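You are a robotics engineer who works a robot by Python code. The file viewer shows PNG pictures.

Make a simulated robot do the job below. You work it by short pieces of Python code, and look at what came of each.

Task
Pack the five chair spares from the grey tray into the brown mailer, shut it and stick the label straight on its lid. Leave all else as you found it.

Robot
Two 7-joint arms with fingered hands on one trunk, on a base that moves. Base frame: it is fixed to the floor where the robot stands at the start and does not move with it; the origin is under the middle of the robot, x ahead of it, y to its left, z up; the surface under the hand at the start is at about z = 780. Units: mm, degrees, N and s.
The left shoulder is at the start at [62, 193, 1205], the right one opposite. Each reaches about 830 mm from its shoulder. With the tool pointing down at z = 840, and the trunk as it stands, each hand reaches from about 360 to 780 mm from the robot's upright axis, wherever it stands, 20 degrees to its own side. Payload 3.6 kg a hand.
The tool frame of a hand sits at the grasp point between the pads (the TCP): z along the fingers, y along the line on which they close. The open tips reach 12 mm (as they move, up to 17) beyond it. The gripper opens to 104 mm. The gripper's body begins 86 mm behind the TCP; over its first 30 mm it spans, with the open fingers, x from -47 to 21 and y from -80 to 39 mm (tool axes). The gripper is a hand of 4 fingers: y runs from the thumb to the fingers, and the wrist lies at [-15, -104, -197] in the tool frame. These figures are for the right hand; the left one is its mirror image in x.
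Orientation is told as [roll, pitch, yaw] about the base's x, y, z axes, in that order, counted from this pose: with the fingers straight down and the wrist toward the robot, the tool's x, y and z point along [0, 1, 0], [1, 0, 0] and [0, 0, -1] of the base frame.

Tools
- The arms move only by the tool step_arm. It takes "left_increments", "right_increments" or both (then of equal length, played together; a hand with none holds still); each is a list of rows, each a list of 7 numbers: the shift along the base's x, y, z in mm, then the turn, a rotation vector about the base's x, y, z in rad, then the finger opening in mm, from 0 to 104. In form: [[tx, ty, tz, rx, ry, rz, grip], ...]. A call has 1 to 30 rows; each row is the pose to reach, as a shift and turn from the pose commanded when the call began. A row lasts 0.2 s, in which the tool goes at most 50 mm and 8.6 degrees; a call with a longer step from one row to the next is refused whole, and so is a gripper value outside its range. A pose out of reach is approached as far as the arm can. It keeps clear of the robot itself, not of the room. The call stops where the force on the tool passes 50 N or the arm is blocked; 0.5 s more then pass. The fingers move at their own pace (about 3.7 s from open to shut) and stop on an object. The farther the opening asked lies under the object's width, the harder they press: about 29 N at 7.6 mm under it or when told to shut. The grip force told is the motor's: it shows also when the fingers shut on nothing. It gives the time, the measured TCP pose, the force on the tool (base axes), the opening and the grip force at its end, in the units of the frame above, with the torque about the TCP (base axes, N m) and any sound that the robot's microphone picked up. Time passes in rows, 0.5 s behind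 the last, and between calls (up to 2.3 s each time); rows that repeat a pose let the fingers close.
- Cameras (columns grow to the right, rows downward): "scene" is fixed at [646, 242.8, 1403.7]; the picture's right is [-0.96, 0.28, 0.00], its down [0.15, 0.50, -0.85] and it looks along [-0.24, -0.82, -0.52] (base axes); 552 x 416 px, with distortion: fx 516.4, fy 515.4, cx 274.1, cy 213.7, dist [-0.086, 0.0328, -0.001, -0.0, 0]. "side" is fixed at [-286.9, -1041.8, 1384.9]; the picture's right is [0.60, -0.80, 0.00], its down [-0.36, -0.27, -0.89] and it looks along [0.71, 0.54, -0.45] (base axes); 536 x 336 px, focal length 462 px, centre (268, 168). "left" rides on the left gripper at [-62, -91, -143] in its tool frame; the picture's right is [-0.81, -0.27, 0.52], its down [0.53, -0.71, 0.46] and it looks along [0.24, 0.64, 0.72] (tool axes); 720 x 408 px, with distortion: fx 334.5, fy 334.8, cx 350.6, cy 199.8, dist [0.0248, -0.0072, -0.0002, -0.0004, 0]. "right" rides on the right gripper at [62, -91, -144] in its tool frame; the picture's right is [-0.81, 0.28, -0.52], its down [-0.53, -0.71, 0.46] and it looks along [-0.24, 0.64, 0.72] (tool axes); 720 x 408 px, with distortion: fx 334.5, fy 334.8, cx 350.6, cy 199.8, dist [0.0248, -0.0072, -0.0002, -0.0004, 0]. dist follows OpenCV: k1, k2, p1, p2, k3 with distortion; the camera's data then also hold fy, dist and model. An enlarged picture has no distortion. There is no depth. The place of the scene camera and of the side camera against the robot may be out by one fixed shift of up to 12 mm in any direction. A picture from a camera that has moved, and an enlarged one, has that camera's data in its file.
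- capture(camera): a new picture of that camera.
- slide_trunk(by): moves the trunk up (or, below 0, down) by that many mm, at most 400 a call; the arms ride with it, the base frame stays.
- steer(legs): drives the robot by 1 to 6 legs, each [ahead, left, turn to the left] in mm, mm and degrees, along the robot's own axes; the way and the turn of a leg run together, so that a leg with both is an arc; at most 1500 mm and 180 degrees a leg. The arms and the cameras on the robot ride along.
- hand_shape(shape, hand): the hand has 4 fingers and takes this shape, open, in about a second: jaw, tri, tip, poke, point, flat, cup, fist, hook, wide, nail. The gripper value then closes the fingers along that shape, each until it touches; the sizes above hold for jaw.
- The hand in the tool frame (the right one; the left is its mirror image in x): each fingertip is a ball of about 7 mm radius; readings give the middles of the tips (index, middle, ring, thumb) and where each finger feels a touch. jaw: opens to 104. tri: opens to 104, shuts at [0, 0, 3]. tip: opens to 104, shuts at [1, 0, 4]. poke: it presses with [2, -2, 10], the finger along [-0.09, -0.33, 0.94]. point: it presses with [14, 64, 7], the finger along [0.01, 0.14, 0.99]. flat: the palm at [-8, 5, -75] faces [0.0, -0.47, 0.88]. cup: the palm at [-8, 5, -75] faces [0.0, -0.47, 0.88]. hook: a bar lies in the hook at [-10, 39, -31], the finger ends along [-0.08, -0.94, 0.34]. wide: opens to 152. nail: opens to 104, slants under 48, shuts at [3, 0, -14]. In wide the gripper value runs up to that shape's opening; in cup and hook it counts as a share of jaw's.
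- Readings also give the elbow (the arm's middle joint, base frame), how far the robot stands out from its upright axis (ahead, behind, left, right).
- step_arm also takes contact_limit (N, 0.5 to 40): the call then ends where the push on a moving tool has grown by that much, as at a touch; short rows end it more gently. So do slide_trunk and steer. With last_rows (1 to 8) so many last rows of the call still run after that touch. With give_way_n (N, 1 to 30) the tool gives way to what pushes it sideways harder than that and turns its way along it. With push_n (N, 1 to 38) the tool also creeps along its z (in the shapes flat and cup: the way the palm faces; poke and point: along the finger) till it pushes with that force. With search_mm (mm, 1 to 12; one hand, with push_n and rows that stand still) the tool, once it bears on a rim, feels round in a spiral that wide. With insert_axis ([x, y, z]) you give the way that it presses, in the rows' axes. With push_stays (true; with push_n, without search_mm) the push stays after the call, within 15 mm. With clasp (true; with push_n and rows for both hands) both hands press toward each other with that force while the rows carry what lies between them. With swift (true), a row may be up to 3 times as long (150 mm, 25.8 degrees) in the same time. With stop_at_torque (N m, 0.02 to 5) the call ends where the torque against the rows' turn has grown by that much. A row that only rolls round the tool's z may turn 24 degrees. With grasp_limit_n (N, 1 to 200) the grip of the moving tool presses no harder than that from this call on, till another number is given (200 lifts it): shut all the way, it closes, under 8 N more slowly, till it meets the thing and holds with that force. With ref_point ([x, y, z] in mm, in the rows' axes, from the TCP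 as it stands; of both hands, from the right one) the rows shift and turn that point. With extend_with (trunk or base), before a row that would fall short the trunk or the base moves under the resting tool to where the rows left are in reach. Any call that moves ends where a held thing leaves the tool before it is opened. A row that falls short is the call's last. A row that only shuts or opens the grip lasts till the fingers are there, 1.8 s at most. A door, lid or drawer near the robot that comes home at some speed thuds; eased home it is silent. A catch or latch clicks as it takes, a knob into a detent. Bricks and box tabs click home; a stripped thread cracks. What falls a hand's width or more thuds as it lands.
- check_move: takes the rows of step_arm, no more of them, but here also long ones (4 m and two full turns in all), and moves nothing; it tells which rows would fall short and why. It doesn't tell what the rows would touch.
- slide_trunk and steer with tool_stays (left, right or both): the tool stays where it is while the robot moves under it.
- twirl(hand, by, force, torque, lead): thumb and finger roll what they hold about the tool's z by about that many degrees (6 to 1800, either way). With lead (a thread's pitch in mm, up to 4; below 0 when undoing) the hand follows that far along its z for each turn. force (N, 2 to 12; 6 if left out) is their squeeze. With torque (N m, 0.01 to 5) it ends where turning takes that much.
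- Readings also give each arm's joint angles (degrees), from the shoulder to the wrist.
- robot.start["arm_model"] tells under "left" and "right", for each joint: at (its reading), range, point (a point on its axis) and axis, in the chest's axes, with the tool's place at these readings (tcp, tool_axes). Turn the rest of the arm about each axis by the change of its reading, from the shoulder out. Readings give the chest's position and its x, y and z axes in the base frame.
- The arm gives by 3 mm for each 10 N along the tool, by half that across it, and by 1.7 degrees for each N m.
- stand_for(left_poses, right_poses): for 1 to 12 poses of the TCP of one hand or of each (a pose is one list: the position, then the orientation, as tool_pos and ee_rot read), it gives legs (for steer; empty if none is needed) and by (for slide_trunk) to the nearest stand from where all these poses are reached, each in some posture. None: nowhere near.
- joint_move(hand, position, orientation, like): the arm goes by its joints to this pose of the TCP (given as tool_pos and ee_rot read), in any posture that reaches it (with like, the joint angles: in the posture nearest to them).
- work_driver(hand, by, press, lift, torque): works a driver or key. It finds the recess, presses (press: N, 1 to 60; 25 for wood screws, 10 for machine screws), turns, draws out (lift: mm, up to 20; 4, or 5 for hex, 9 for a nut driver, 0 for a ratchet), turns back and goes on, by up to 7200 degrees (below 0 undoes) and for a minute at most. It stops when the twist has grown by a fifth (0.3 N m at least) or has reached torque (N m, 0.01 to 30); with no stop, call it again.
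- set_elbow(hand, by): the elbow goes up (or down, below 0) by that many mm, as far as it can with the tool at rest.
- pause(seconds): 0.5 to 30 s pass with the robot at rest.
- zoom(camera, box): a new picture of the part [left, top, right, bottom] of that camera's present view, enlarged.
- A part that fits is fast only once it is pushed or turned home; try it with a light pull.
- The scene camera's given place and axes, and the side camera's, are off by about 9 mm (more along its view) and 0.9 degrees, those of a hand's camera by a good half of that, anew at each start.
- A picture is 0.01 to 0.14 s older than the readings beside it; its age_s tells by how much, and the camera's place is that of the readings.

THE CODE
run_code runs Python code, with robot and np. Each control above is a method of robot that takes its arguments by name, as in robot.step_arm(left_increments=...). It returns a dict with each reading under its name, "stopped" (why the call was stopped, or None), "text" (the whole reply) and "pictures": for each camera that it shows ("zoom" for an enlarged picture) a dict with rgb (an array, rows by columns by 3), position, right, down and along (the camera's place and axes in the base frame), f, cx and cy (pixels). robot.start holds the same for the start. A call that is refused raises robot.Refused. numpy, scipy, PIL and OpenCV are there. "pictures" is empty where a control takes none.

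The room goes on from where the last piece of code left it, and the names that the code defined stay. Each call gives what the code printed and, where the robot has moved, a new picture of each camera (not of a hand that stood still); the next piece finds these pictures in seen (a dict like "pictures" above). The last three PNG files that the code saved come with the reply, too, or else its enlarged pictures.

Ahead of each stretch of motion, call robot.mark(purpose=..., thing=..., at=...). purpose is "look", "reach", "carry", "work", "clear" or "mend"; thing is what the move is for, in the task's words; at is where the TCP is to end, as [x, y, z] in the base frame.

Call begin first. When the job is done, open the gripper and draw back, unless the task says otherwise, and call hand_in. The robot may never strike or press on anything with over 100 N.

Request:
begin()

```text
The code runs in /workdir/runs/start0.
t: 0.0
left_tool_pos: [447.9, -24.2, 949.8]
left_ee_rot: [0.1, -0.1, 0.1]
left_ft_force: [-0.2, 0.0, 0.1]
left_moment: [0.02, 0.0, 0.01]
left_gripper_width: 103.9
left_grasp_force: 0.1
left_shape: jaw
left_fingertips: [[-6.5, 57.9, 3.7], [11.7, 59.0, 4.1], [27.9, 59.5, 0.7], [-0.4, -58.4, 1.8]]
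left_joint angles: [54.1, -1.9, -42.0, 119.7, -7.3, -115.0, 38.5]
left_elbow: [232.2, 163.2, 945.6]
right_tool_pos: [344.5, -418.2, 955.2]
right_ee_rot: [0.0, -0.1, 0.0]
right_ft_force: [0.6, -0.6, 0.0]
right_moment: [-0.01, 0.02, 0.0]
right_gripper_width: 103.6
right_grasp_force: 0.0
right_shape: jaw
right_fingertips: [[6.2, 58.0, 3.1], [-11.1, 58.4, 4.4], [-28.0, 59.1, -1.0], [-0.4, -59.1, 2.2]]
right_joint angles: [-3.8, 46.2, 47.1, 130.8, 61.2, -83.2, 5.1]
right_elbow: [-17.3, -434.2, 1014.7]
trunk travel left (down, up): [-436.0, 100.0]
robot x, y, heading: [-1.1, -3.3, 0.1]
stands out: [525.0, 260.0, 260.0, 509.0]
chest position: [43.9, 0.2, 1212.4]
chest axes: [[0.9071, 0.0, -0.4208], [0.0, 1.0, 0.0], [0.4208, 0.0, 0.9071]]
at 0 s; pictures: scene, right, left, side
```

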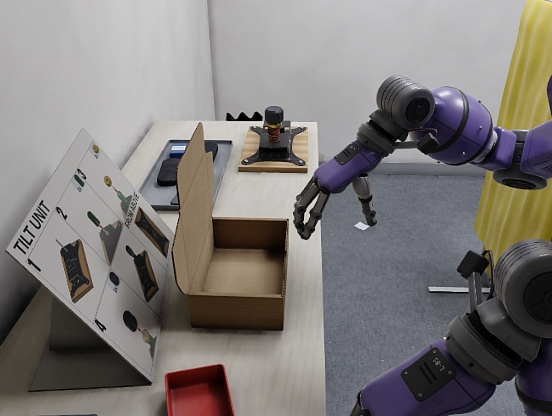

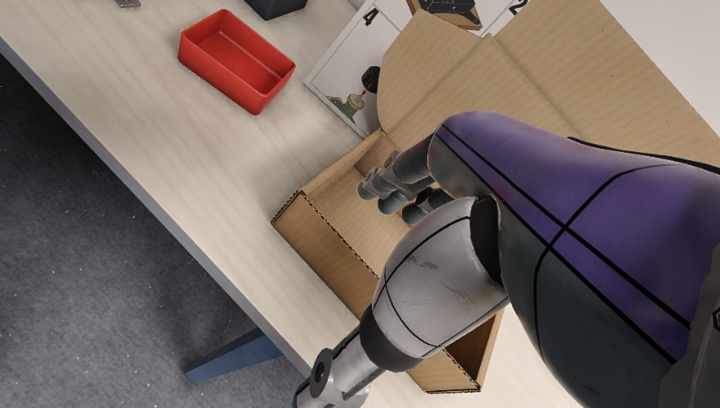

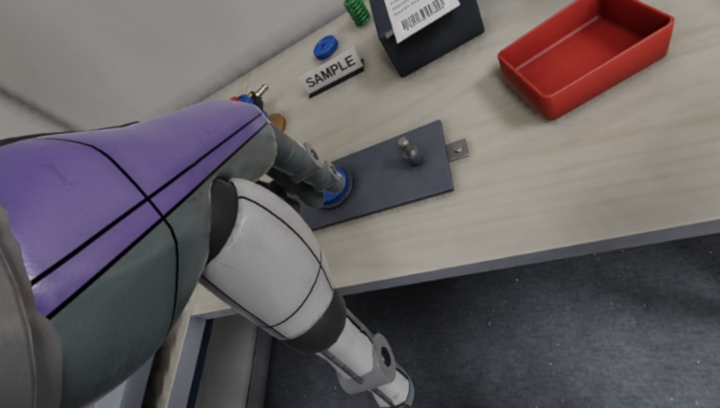

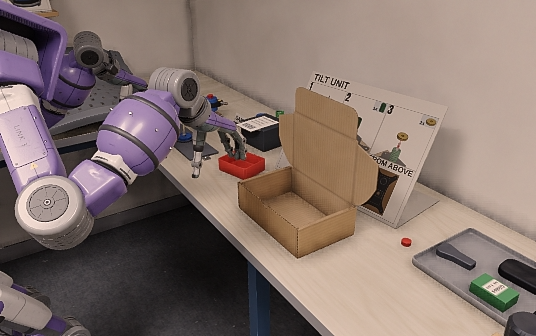

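```python
from PIL import Image
import cv2, json
print(robot.start.keys())
for k,v in robot.start['pictures'].items():
    print(k,{a:b for a,b in v.items() if a!='rgb'})
print(robot.start['arm_model'])
def sv(p,name): Image.fromarray(p['rgb']).save(name)
def zm(cam,box,name):
    r=robot.zoom(camera=cam,box=box); p=r['pictures']['zoom']; sv(p,name); return p
z1=zm('scene',[130,100,330,250],'z1.png')
z2=zm('side',[400,210,536,336],'z2.png')
z3=zm('side',[220,70,400,270],'z3.png')
print(z1['rgb'].shape,{a:b for a,b in z1.items() if a!='rgb'})
```

```text
dict_keys(['stopped', 'text', 't', 'left_tool_pos', 'left_ee_rot', 'left_ft_force', 'left_moment', 'left_gripper_width', 'left_grasp_force', 'left_shape', 'left_fingertips', 'left_joint angles', 'left_elbow', 'right_tool_pos', 'right_ee_rot', 'right_ft_force', 'right_moment', 'right_gripper_width', 'right_grasp_force', 'right_shape', 'right_fingertips', 'right_joint angles', 'right_elbow', 'trunk travel left (down, up)', 'robot x, y, heading', 'stands out', 'chest position', 'chest axes', 'pictures', 'arm_model'])
scene {'position': array([ 646. ,  242.8, 1403.7]), 'right': array([-0.9595,  0.2819,  0.    ]), 'down': array([ 0.1469,  0.5001, -0.8534]), 'along': array([-0.2405, -0.8188, -0.5212]), 'f': 516.4, 'cx': 274.1, 'cy': 213.7, 'fy': 515.4, 'dist': array([-0.086 ,  0.0328, -0.001 , -0.    ,  0.    ]), 'model': 'radial', 'age_s': 0.031}
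right {'position': array([ 253.7, -354.7, 1099.9]), 'right': array([ 0.2753, -0.8099,  0.5179]), 'down': array([-0.7129, -0.5334, -0.4551]), 'along': array([ 0.6448, -0.2439, -0.7244]), 'f': 334.5, 'cx': 350.6, 'cy': 199.8, 'fy': 334.8, 'dist': array([ 0.0248, -0.0072, -0.0002, -0.0004,  0.    ]), 'model': 'radial', 'age_s': 0.029}
left {'position': array([ 358. ,  -87.1, 1093.6]), 'right': array([-0.2744, -0.8107, -0.5171]), 'down': array([-0.7137,  0.5321, -0.4555]), 'along': array([ 0.6445,  0.244 , -0.7246]), 'f': 334.5, 'cx': 350.6, 'cy': 199.8, 'fy': 334.8, 'dist': array([ 0.0248, -0.0072, -0.0002, -0.0004,  0.    ]), 'model': 'radial', 'age_s': 0.022}
side {'position': array([ -286.9, -1041.8,  1384.9]), 'right': array([ 0.6038, -0.7971,  0.    ]), 'down': array([-0.3625, -0.2746, -0.8906]), 'along': array([ 0.7099,  0.5378, -0.4548]), 'f': 461.6, 'cx': 268.0, 'cy': 168.0, 'age_s': 0.019}
{'left': {'at': [54.07, -1.86, -41.96, 119.72, -7.28, -114.96, 38.49], 'range': [[-66.0, 170.0], [-23.0, 147.0], [-147.0, 147.0], [2.0, 144.0], [-164.0, 164.0], [-115.0, 115.0], [-172.0, 172.0]], 'point': [[20.0, 124.6, 0.0], [20.0, 192.6, 0.0], [95.7, 189.6, -54.9], [284.7, 163.0, -165.1], [307.8, 100.5, -95.0], [300.5, -10.0, 66.5], [349.0, -10.0, 40.6]], 'axis': [[0.0, -1.0, 0.0], [0.5868, 0.0, 0.8097], [-0.8093, 0.0324, 0.5865], [-0.4119, -0.7432, -0.5273], [0.0375, 0.5643, -0.8247], [-0.2931, -0.7828, -0.5489], [-0.8819, -0.0003, 0.4714]], 'slides': [False, False, False, False, False, False, False], 'tcp': [478.2, -24.9, -68.5], 'tool_axes': [[-0.0004, 1.0, 0.0], [0.9072, 0.0004, 0.4206], [0.4206, 0.0002, -0.9072]]}, 'right': {'at': [-3.81, 46.2, 47.13, 130.84, 61.19, -83.23, 5.09], 'range': [[-66.0, 170.0], [-23.0, 147.0], [-147.0, 147.0], [2.0, 144.0], [-164.0, 164.0], [-115.0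, 115.0], [-172.0, 172.0]], 'point': [[20.0, -124.6, 0.0], [20.0, -192.6, 0.0], [15.7, -260.2, -64.6], [26.5, -432.6, -201.4], [91.6, -450.1, -132.2], [203.3, -432.8, 27.8], [251.8, -432.8, 1.9]], 'axis': [[0.0, -1.0, 0.0], [-0.9978, 0.0, 0.0664], [-0.046, -0.7217, -0.6907], [-0.6987, -0.4709, 0.5386], [0.5702, 0.0881, 0.8168], [0.0419, -0.9961, 0.0783], [0.8819, 0.0, -0.4714]], 'slides': [False, False, False, False, False, False, False], 'tcp': [381.0, -417.8, -107.2], 'tool_axes': [[0.0, 1.0, 0.0], [0.9072, 0.0, 0.4207], [0.4207, 0.0, -0.9072]]}}
(417, 552, 3) {'position': array([ 646. ,  242.8, 1403.7]), 'right': array([-0.9595,  0.2819,  0.    ]), 'down': array([ 0.1469,  0.5001, -0.8534]), 'along': array([-0.2405, -0.8188, -0.5212]), 'f': 1413.0, 'cx': 398.3, 'cy': 315.6, 'age_s': 0.031}
at 0 s; pictures: z1.png, z2.png, z3.png
```

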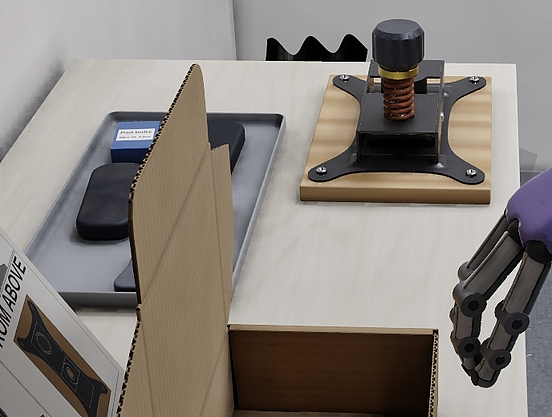

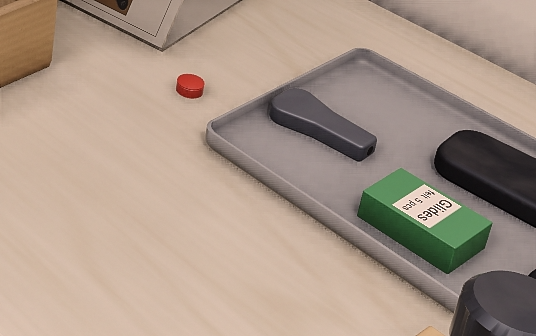

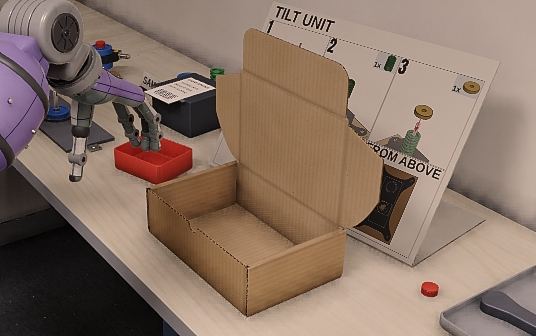

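```python
def ray(p,u,v):
    fx=p['f']; fy=p.get('fy',fx)
    if 'dist' in p and p['dist'] is not None:
        K=np.array([[fx,0,p['cx']],[0,fy,p['cy']],[0,0,1.]])
        x,y=cv2.undistortPoints(np.array([[[u,v]]],float),K,np.array(p['dist'],float)).ravel()
    else: x=(u-p['cx'])/fx; y=(v-p['cy'])/fy
    d=x*np.array(p['right'])+y*np.array(p['down'])+np.array(p['along'])
    return np.array(p['position'],float),d/np.linalg.norm(d)
def onz(p,u,v,z):
    o,d=ray(p,u,v); return o+d*(z-o[2])/d[2]
def proj(p,P):
    P=np.atleast_2d(np.array(P,float))-p['position']
    c=np.stack([P@p['right'],P@p['down'],P@p['along']],1)
    x=c[:,0]/c[:,2]; y=c[:,1]/c[:,2]
    if 'dist' in p and p['dist'] is not None:
        k1,k2,p1,p2,k3=p['dist']; r2=x*x+y*y; s=1+k1*r2+k2*r2**2+k3*r2**3
        x,y=x*s+2*p1*x*y+p2*(r2+2*x*x), y*s+p1*(r2+2*y*y)+2*p2*x*y
    return np.stack([p['f']*x+p['cx'],p.get('fy',p['f'])*y+p['cy']],1)
def tri(*obs):
    A=np.zeros((3,3));b=np.zeros(3);rs=[]
    for p,u,v in obs:
        o,d=ray(p,u,v);M=np.eye(3)-np.outer(d,d);A+=M;b+=M@o;rs.append((o,M))
    X=np.linalg.solve(A,b)
    return X.round(1),[round(float(np.linalg.norm(M@(X-o))),1) for o,M in rs]
def sv(p,name,s=2):
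    im=Image.fromarray(p['rgb']); im=im.resize((int(im.width*s),int(im.height*s)),Image.LANCZOS); im.save(name)
def zm(cam,box,name,s=2):
    r=robot.zoom(camera=cam,box=box); p=r['pictures']['zoom']; sv(p,name,s); return p
np.set_printoptions(suppress=True,precision=2)
S0=robot.start['pictures']
zb_sc=zm('scene',[140,110,320,340],'z1.png')
zb_si=zm('side',[225,150,385,265],'z2.png')
zb_si2=zm('side',[255,75,405,215],'z3.png')
```

```text
at 0 s; pictures: z1.png, z2.png, z3.png
```

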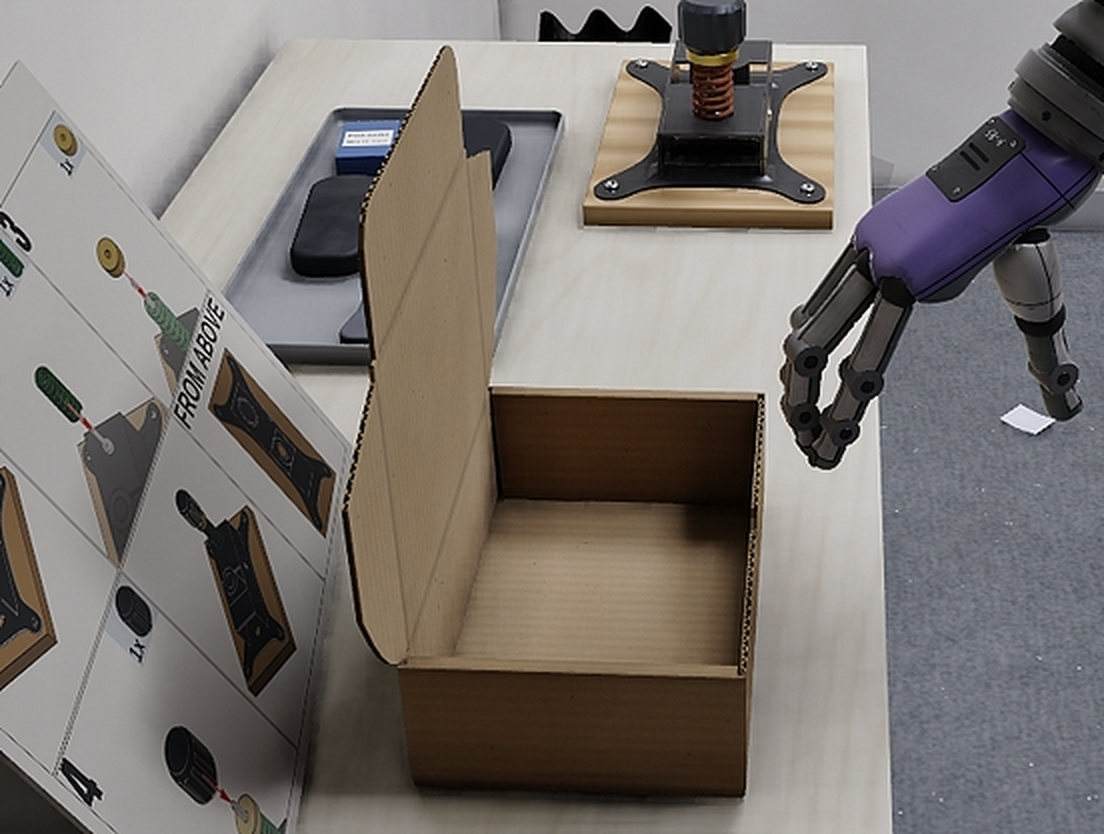

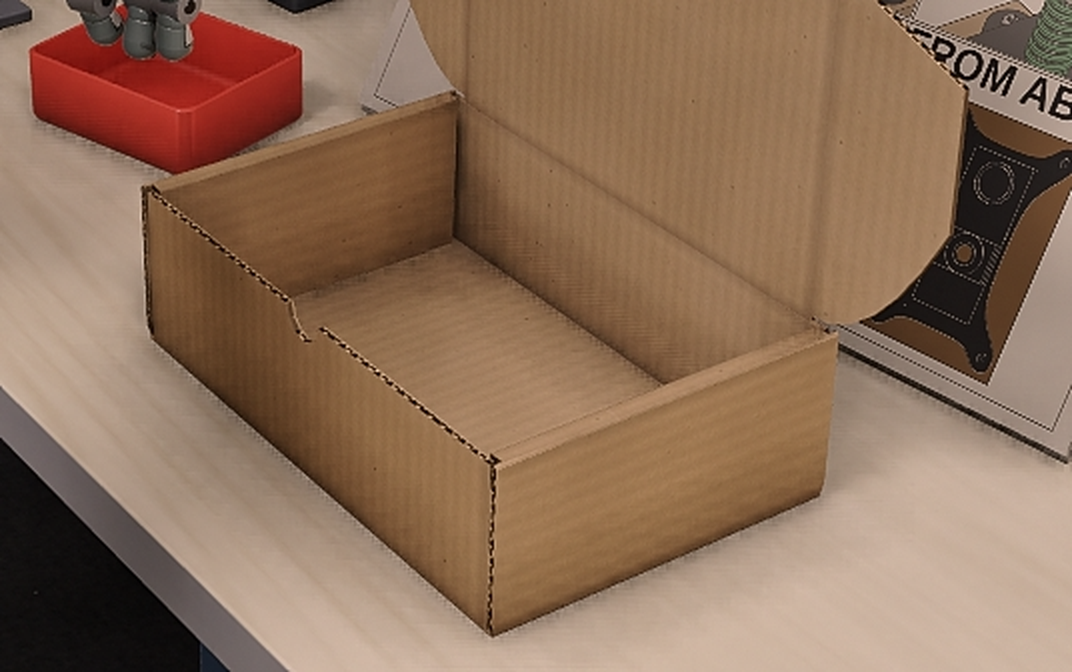

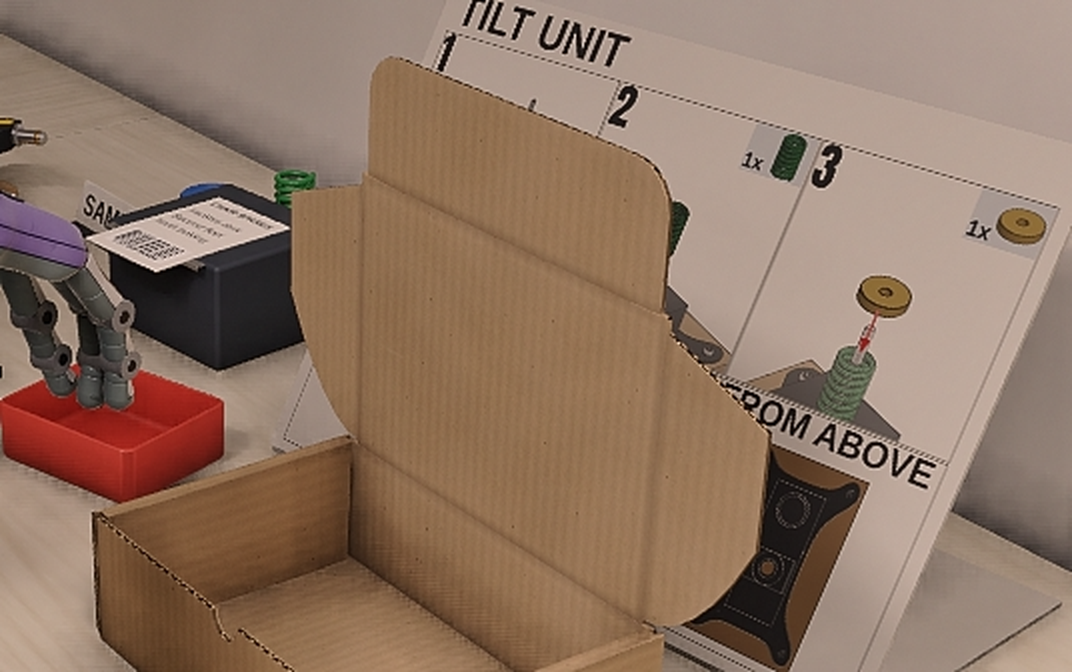

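```python
def T2(*obs): return tri(*[(p,u/2,v/2) for p,u,v in obs])
print('front right top',T2((zb_sc,763,395),(zb_si,494,460)))
print('front left top',T2((zb_sc,744,676),(zb_si,146,188)))
print('front left bot',T2((zb_sc,744,796),(zb_si,151,335)))
print('back left top',T2((zb_sc,400,668),(zb_si,452,92)))
print('back right top',T2((zb_sc,491,388),(zb_si,836,332)))
print('lid top left corner',T2((zb_sc,374,362),(zb_si2,366,175)))
print('lid top right corner',T2((zb_sc,466,152),(zb_si2,666,315)))
print('Lflap tip',T2((zb_sc,345,505),(zb_si2,293,193)))
print('Rflap tip',T2((zb_sc,490,151),(zb_si2,770,432)))
for n,(u,v) in dict(fr=(492,636),br=(821,494),fl=(151,335)).items(): print(n,onz(zb_si,u/2,v/2,780))
for n,(u,v) in dict(fl=(744,796),bl=(415,785)).items(): print(n,onz(zb_sc,u/2,v/2,780))
zl_si=zm('side',[225,100,295,160],'z1.png')
zl_l=zm('left',[340,0,520,100],'z2.png',1.5)
sv(S0['right'],'z3.png',2)
```

```text
front right top (array([ 368.9, -614.9,  843.9]), [5.9, 5.9])
front left top (array([ 450.6, -386.5,  841.4]), [5.2, 5.2])
front left bot (array([ 451.3, -384.7,  768.2]), [6.0, 6.0])
back left top (array([ 601.4, -438.1,  840.7]), [4.7, 4.7])
back right top (array([ 516.4, -670.7,  842.7]), [6.7, 6.7])
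lid top left corner (array([ 594.9, -452.4,  996.2]), [2.5, 2.5])
lid top right corner (array([ 520.6, -657.4,  997.3]), [4.8, 4.8])
Lflap tip (array([ 617.2, -391.5,  966.6]), [2.0, 2.0])
Rflap tip (array([ 498.4, -719.3,  968.2]), [5.2, 5.2])
fr [ 363.16 -626.22  780.  ]
br [ 511.62 -678.66  780.  ]
fl [ 444.01 -398.59  780.  ]
fl [ 451.02 -367.87  780.  ]
bl [ 598.64 -418.85  780.  ]
at 0 s; pictures: z1.png, z2.png, z3.png
```

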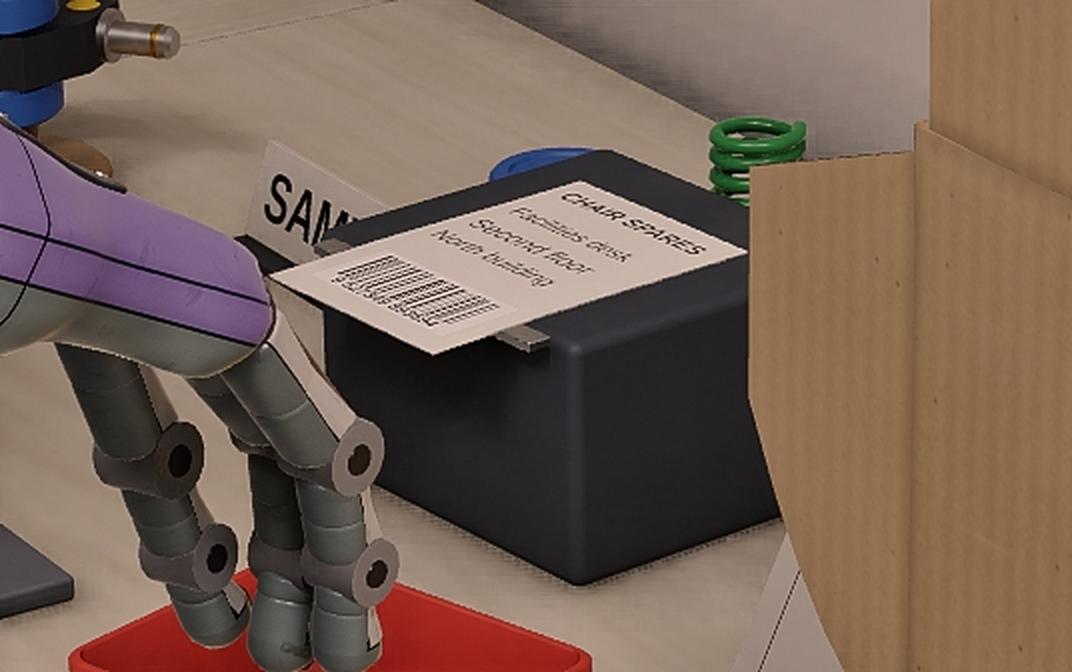

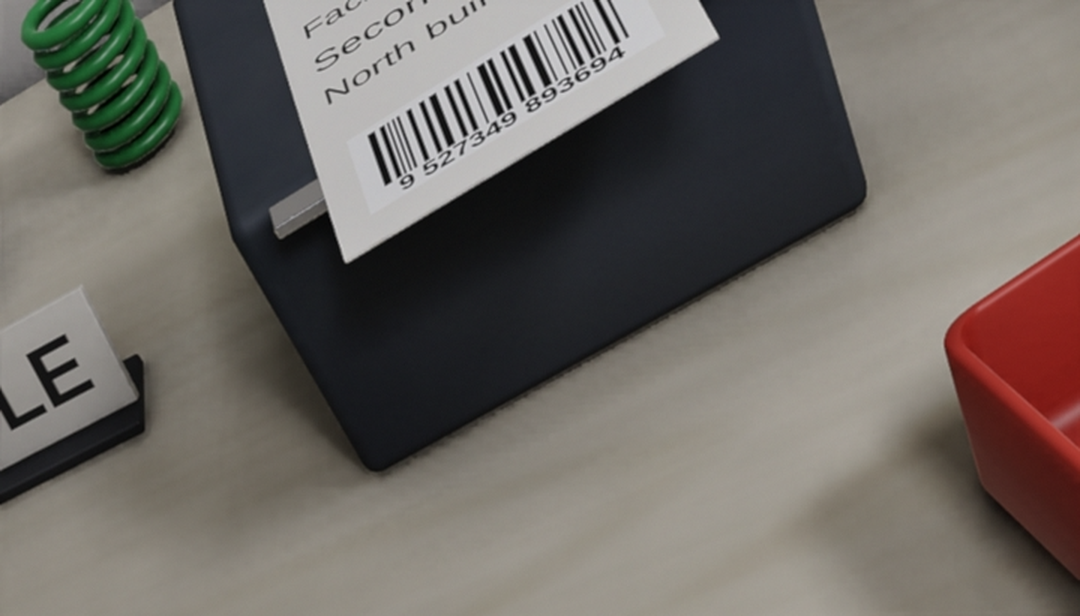

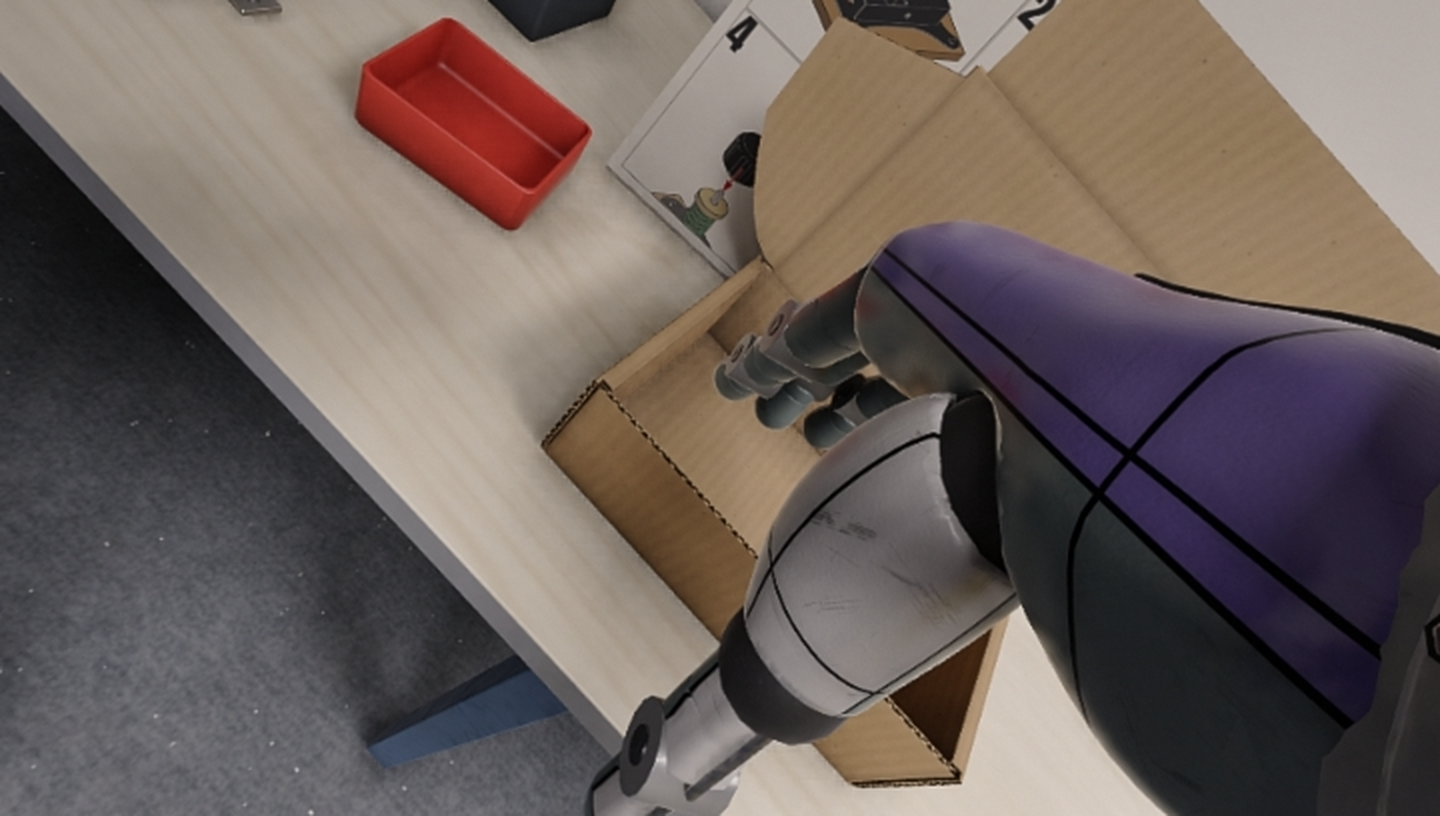

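```python
zt_sc=zm('scene',[135,125,245,215],'z1.png')
zt_si=zm('side',[405,222,536,336],'z2.png')
zh_sc=zm('scene',[280,170,390,250],'z3.png')
```

```text
at 0 s; pictures: z1.png, z2.png, z3.png
```

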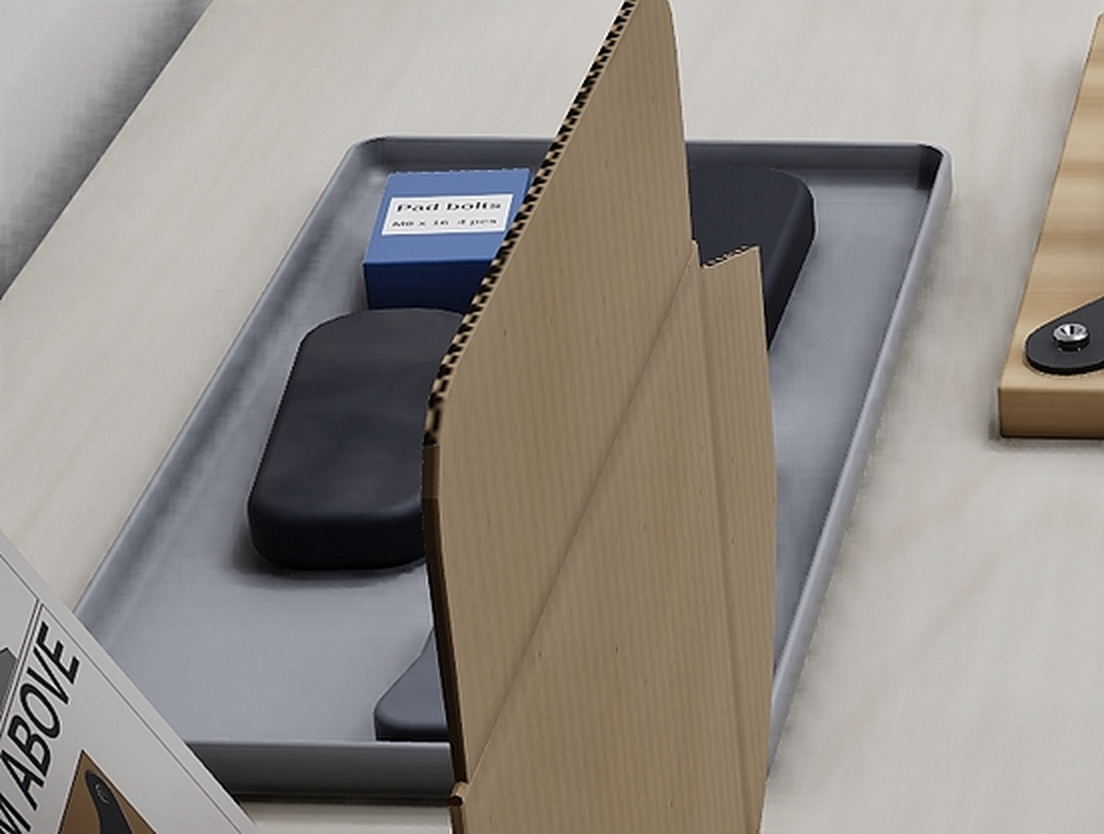

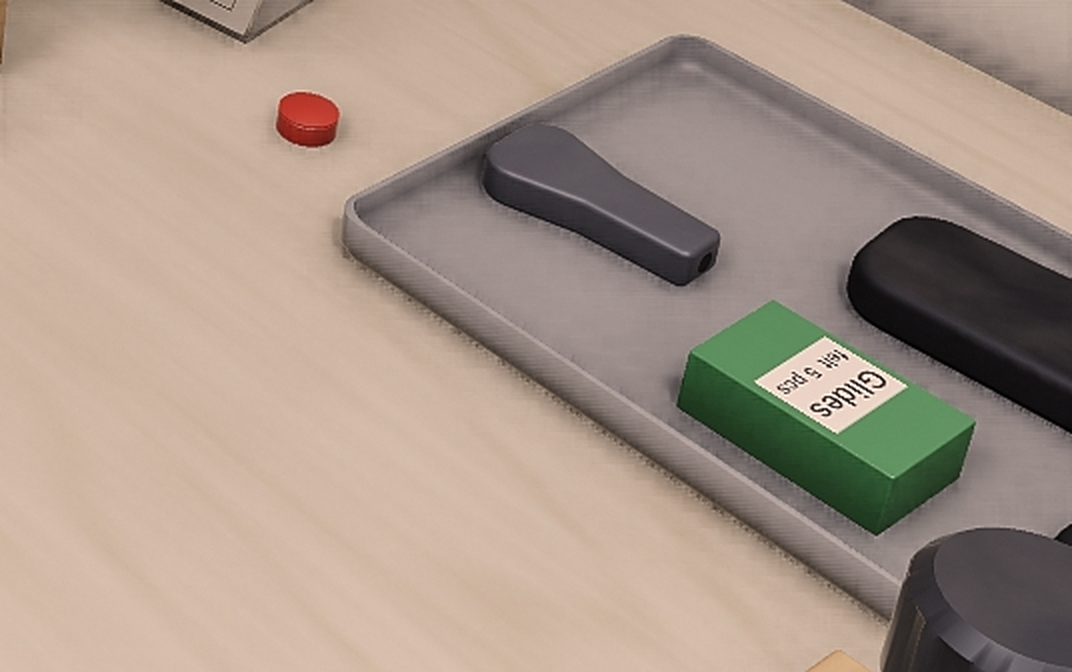

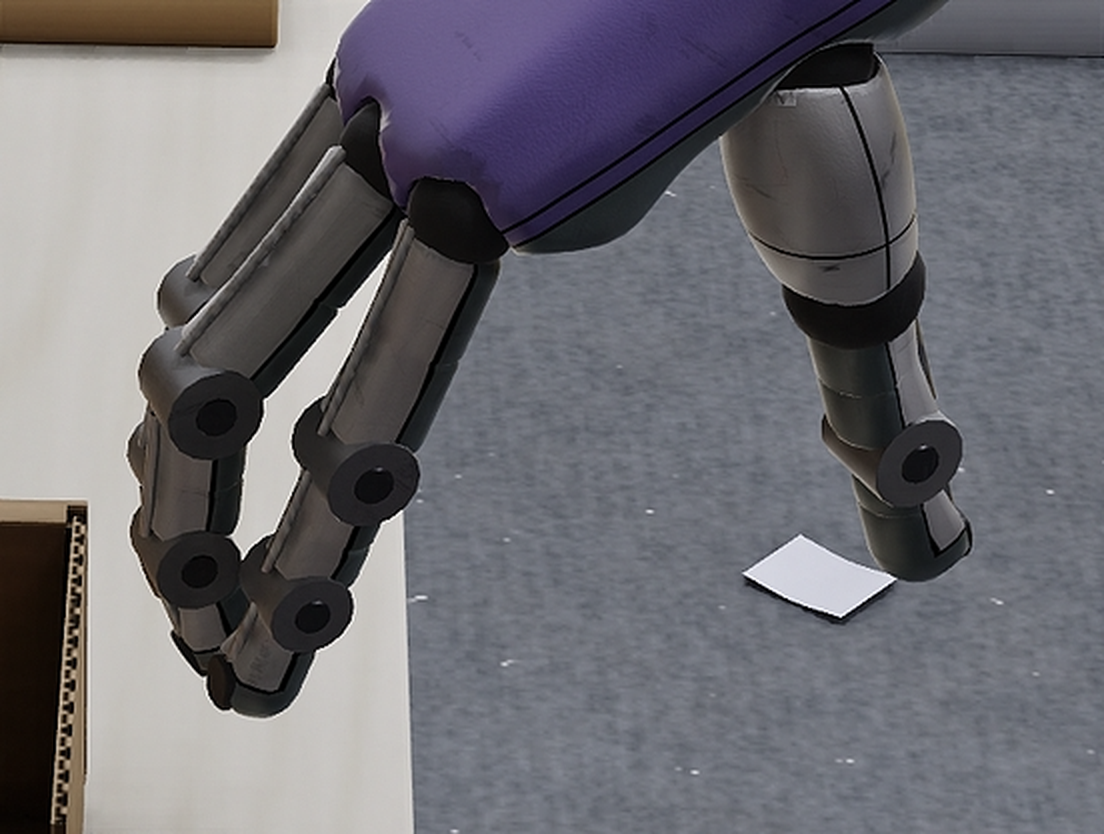

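```python
zh_si=zm('side',[175,120,285,190],'z1.png')
zr_sc=zm('scene',[140,330,260,416],'z2.png')
sv(S0['left'],'z3.png',2)
```

```text
at 0 s; pictures: z1.png, z2.png, z3.png
```

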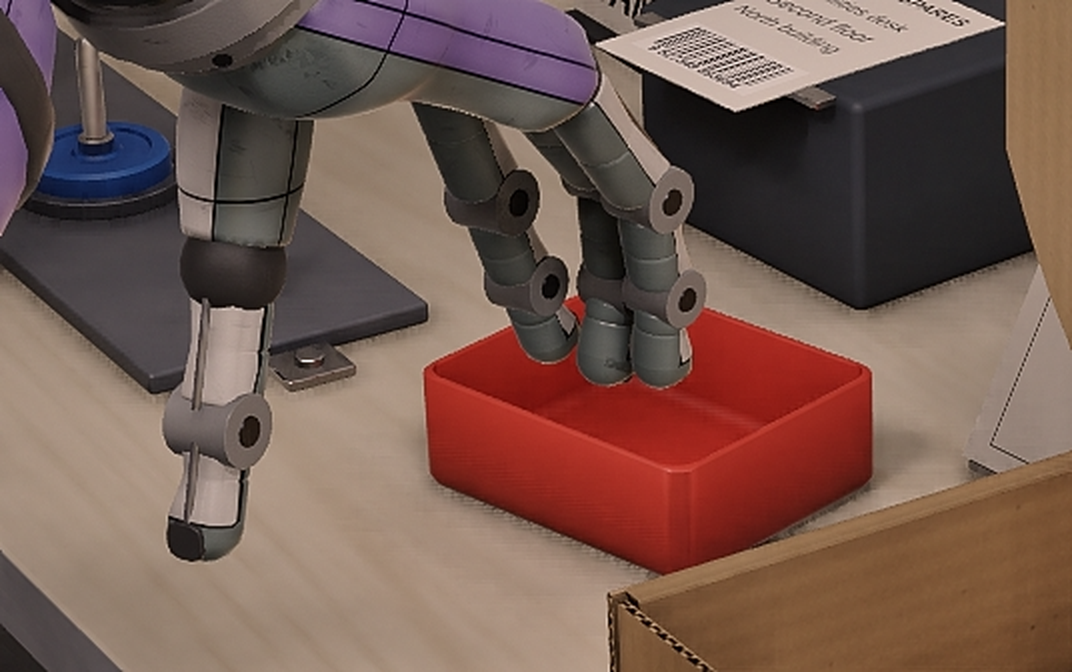

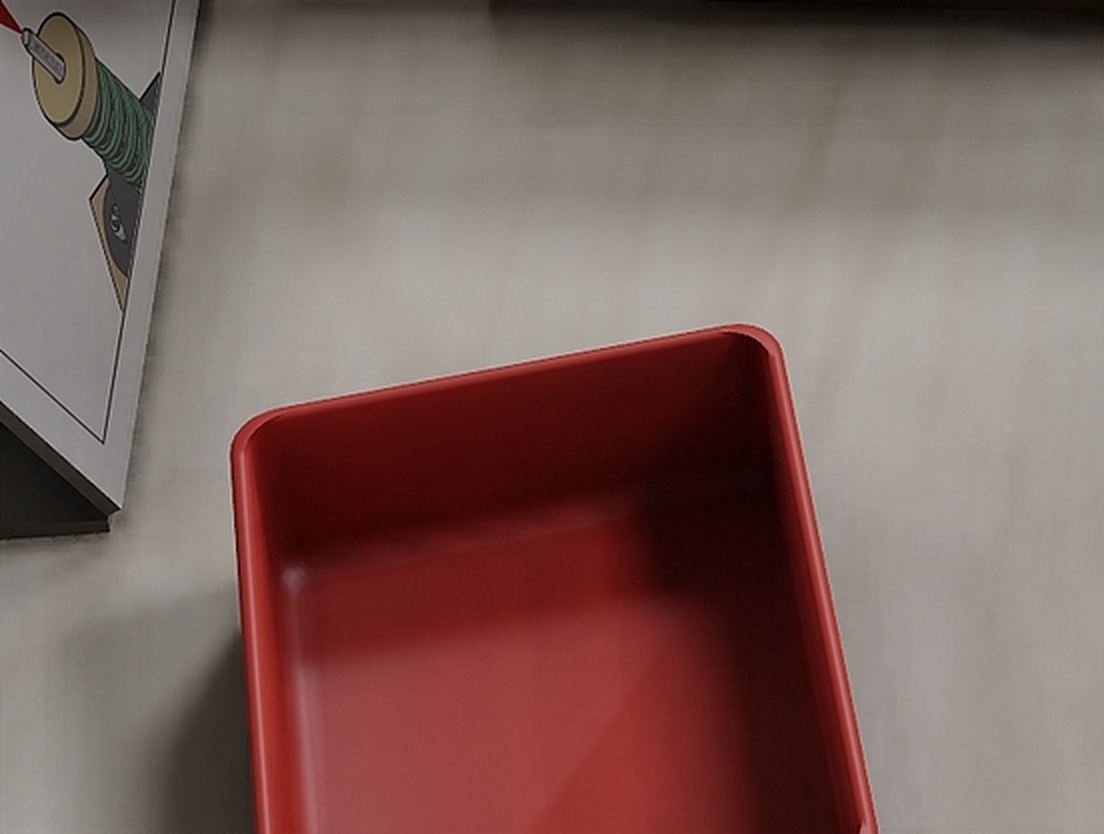

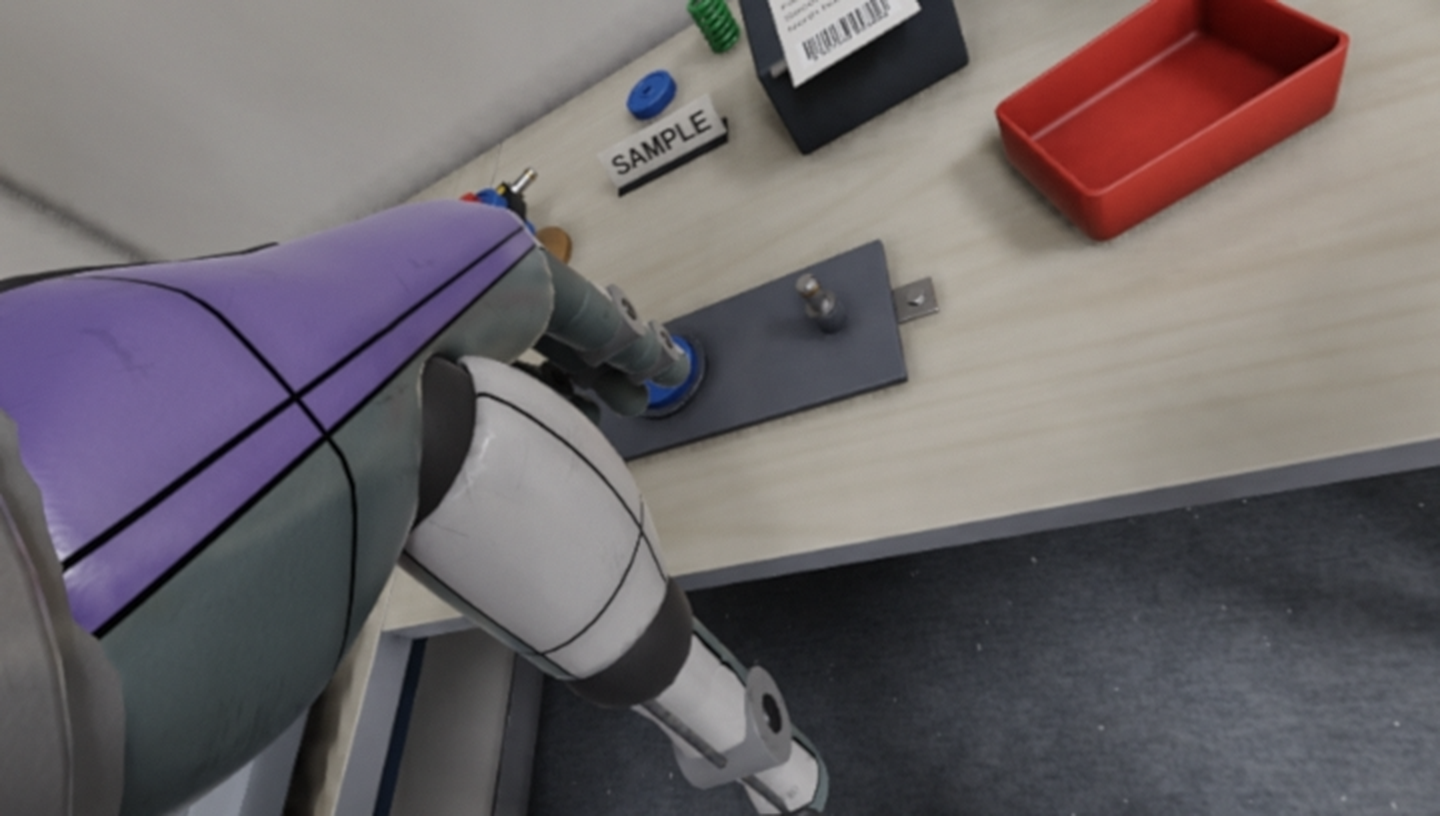

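```python
zr1=zm('right',[260,110,460,240],'z1.png')
zr2=zm('right',[100,0,320,125],'z2.png')
zr3=zm('right',[370,0,550,100],'z3.png')
```

```text
at 0 s; pictures: z1.png, z2.png, z3.png
```

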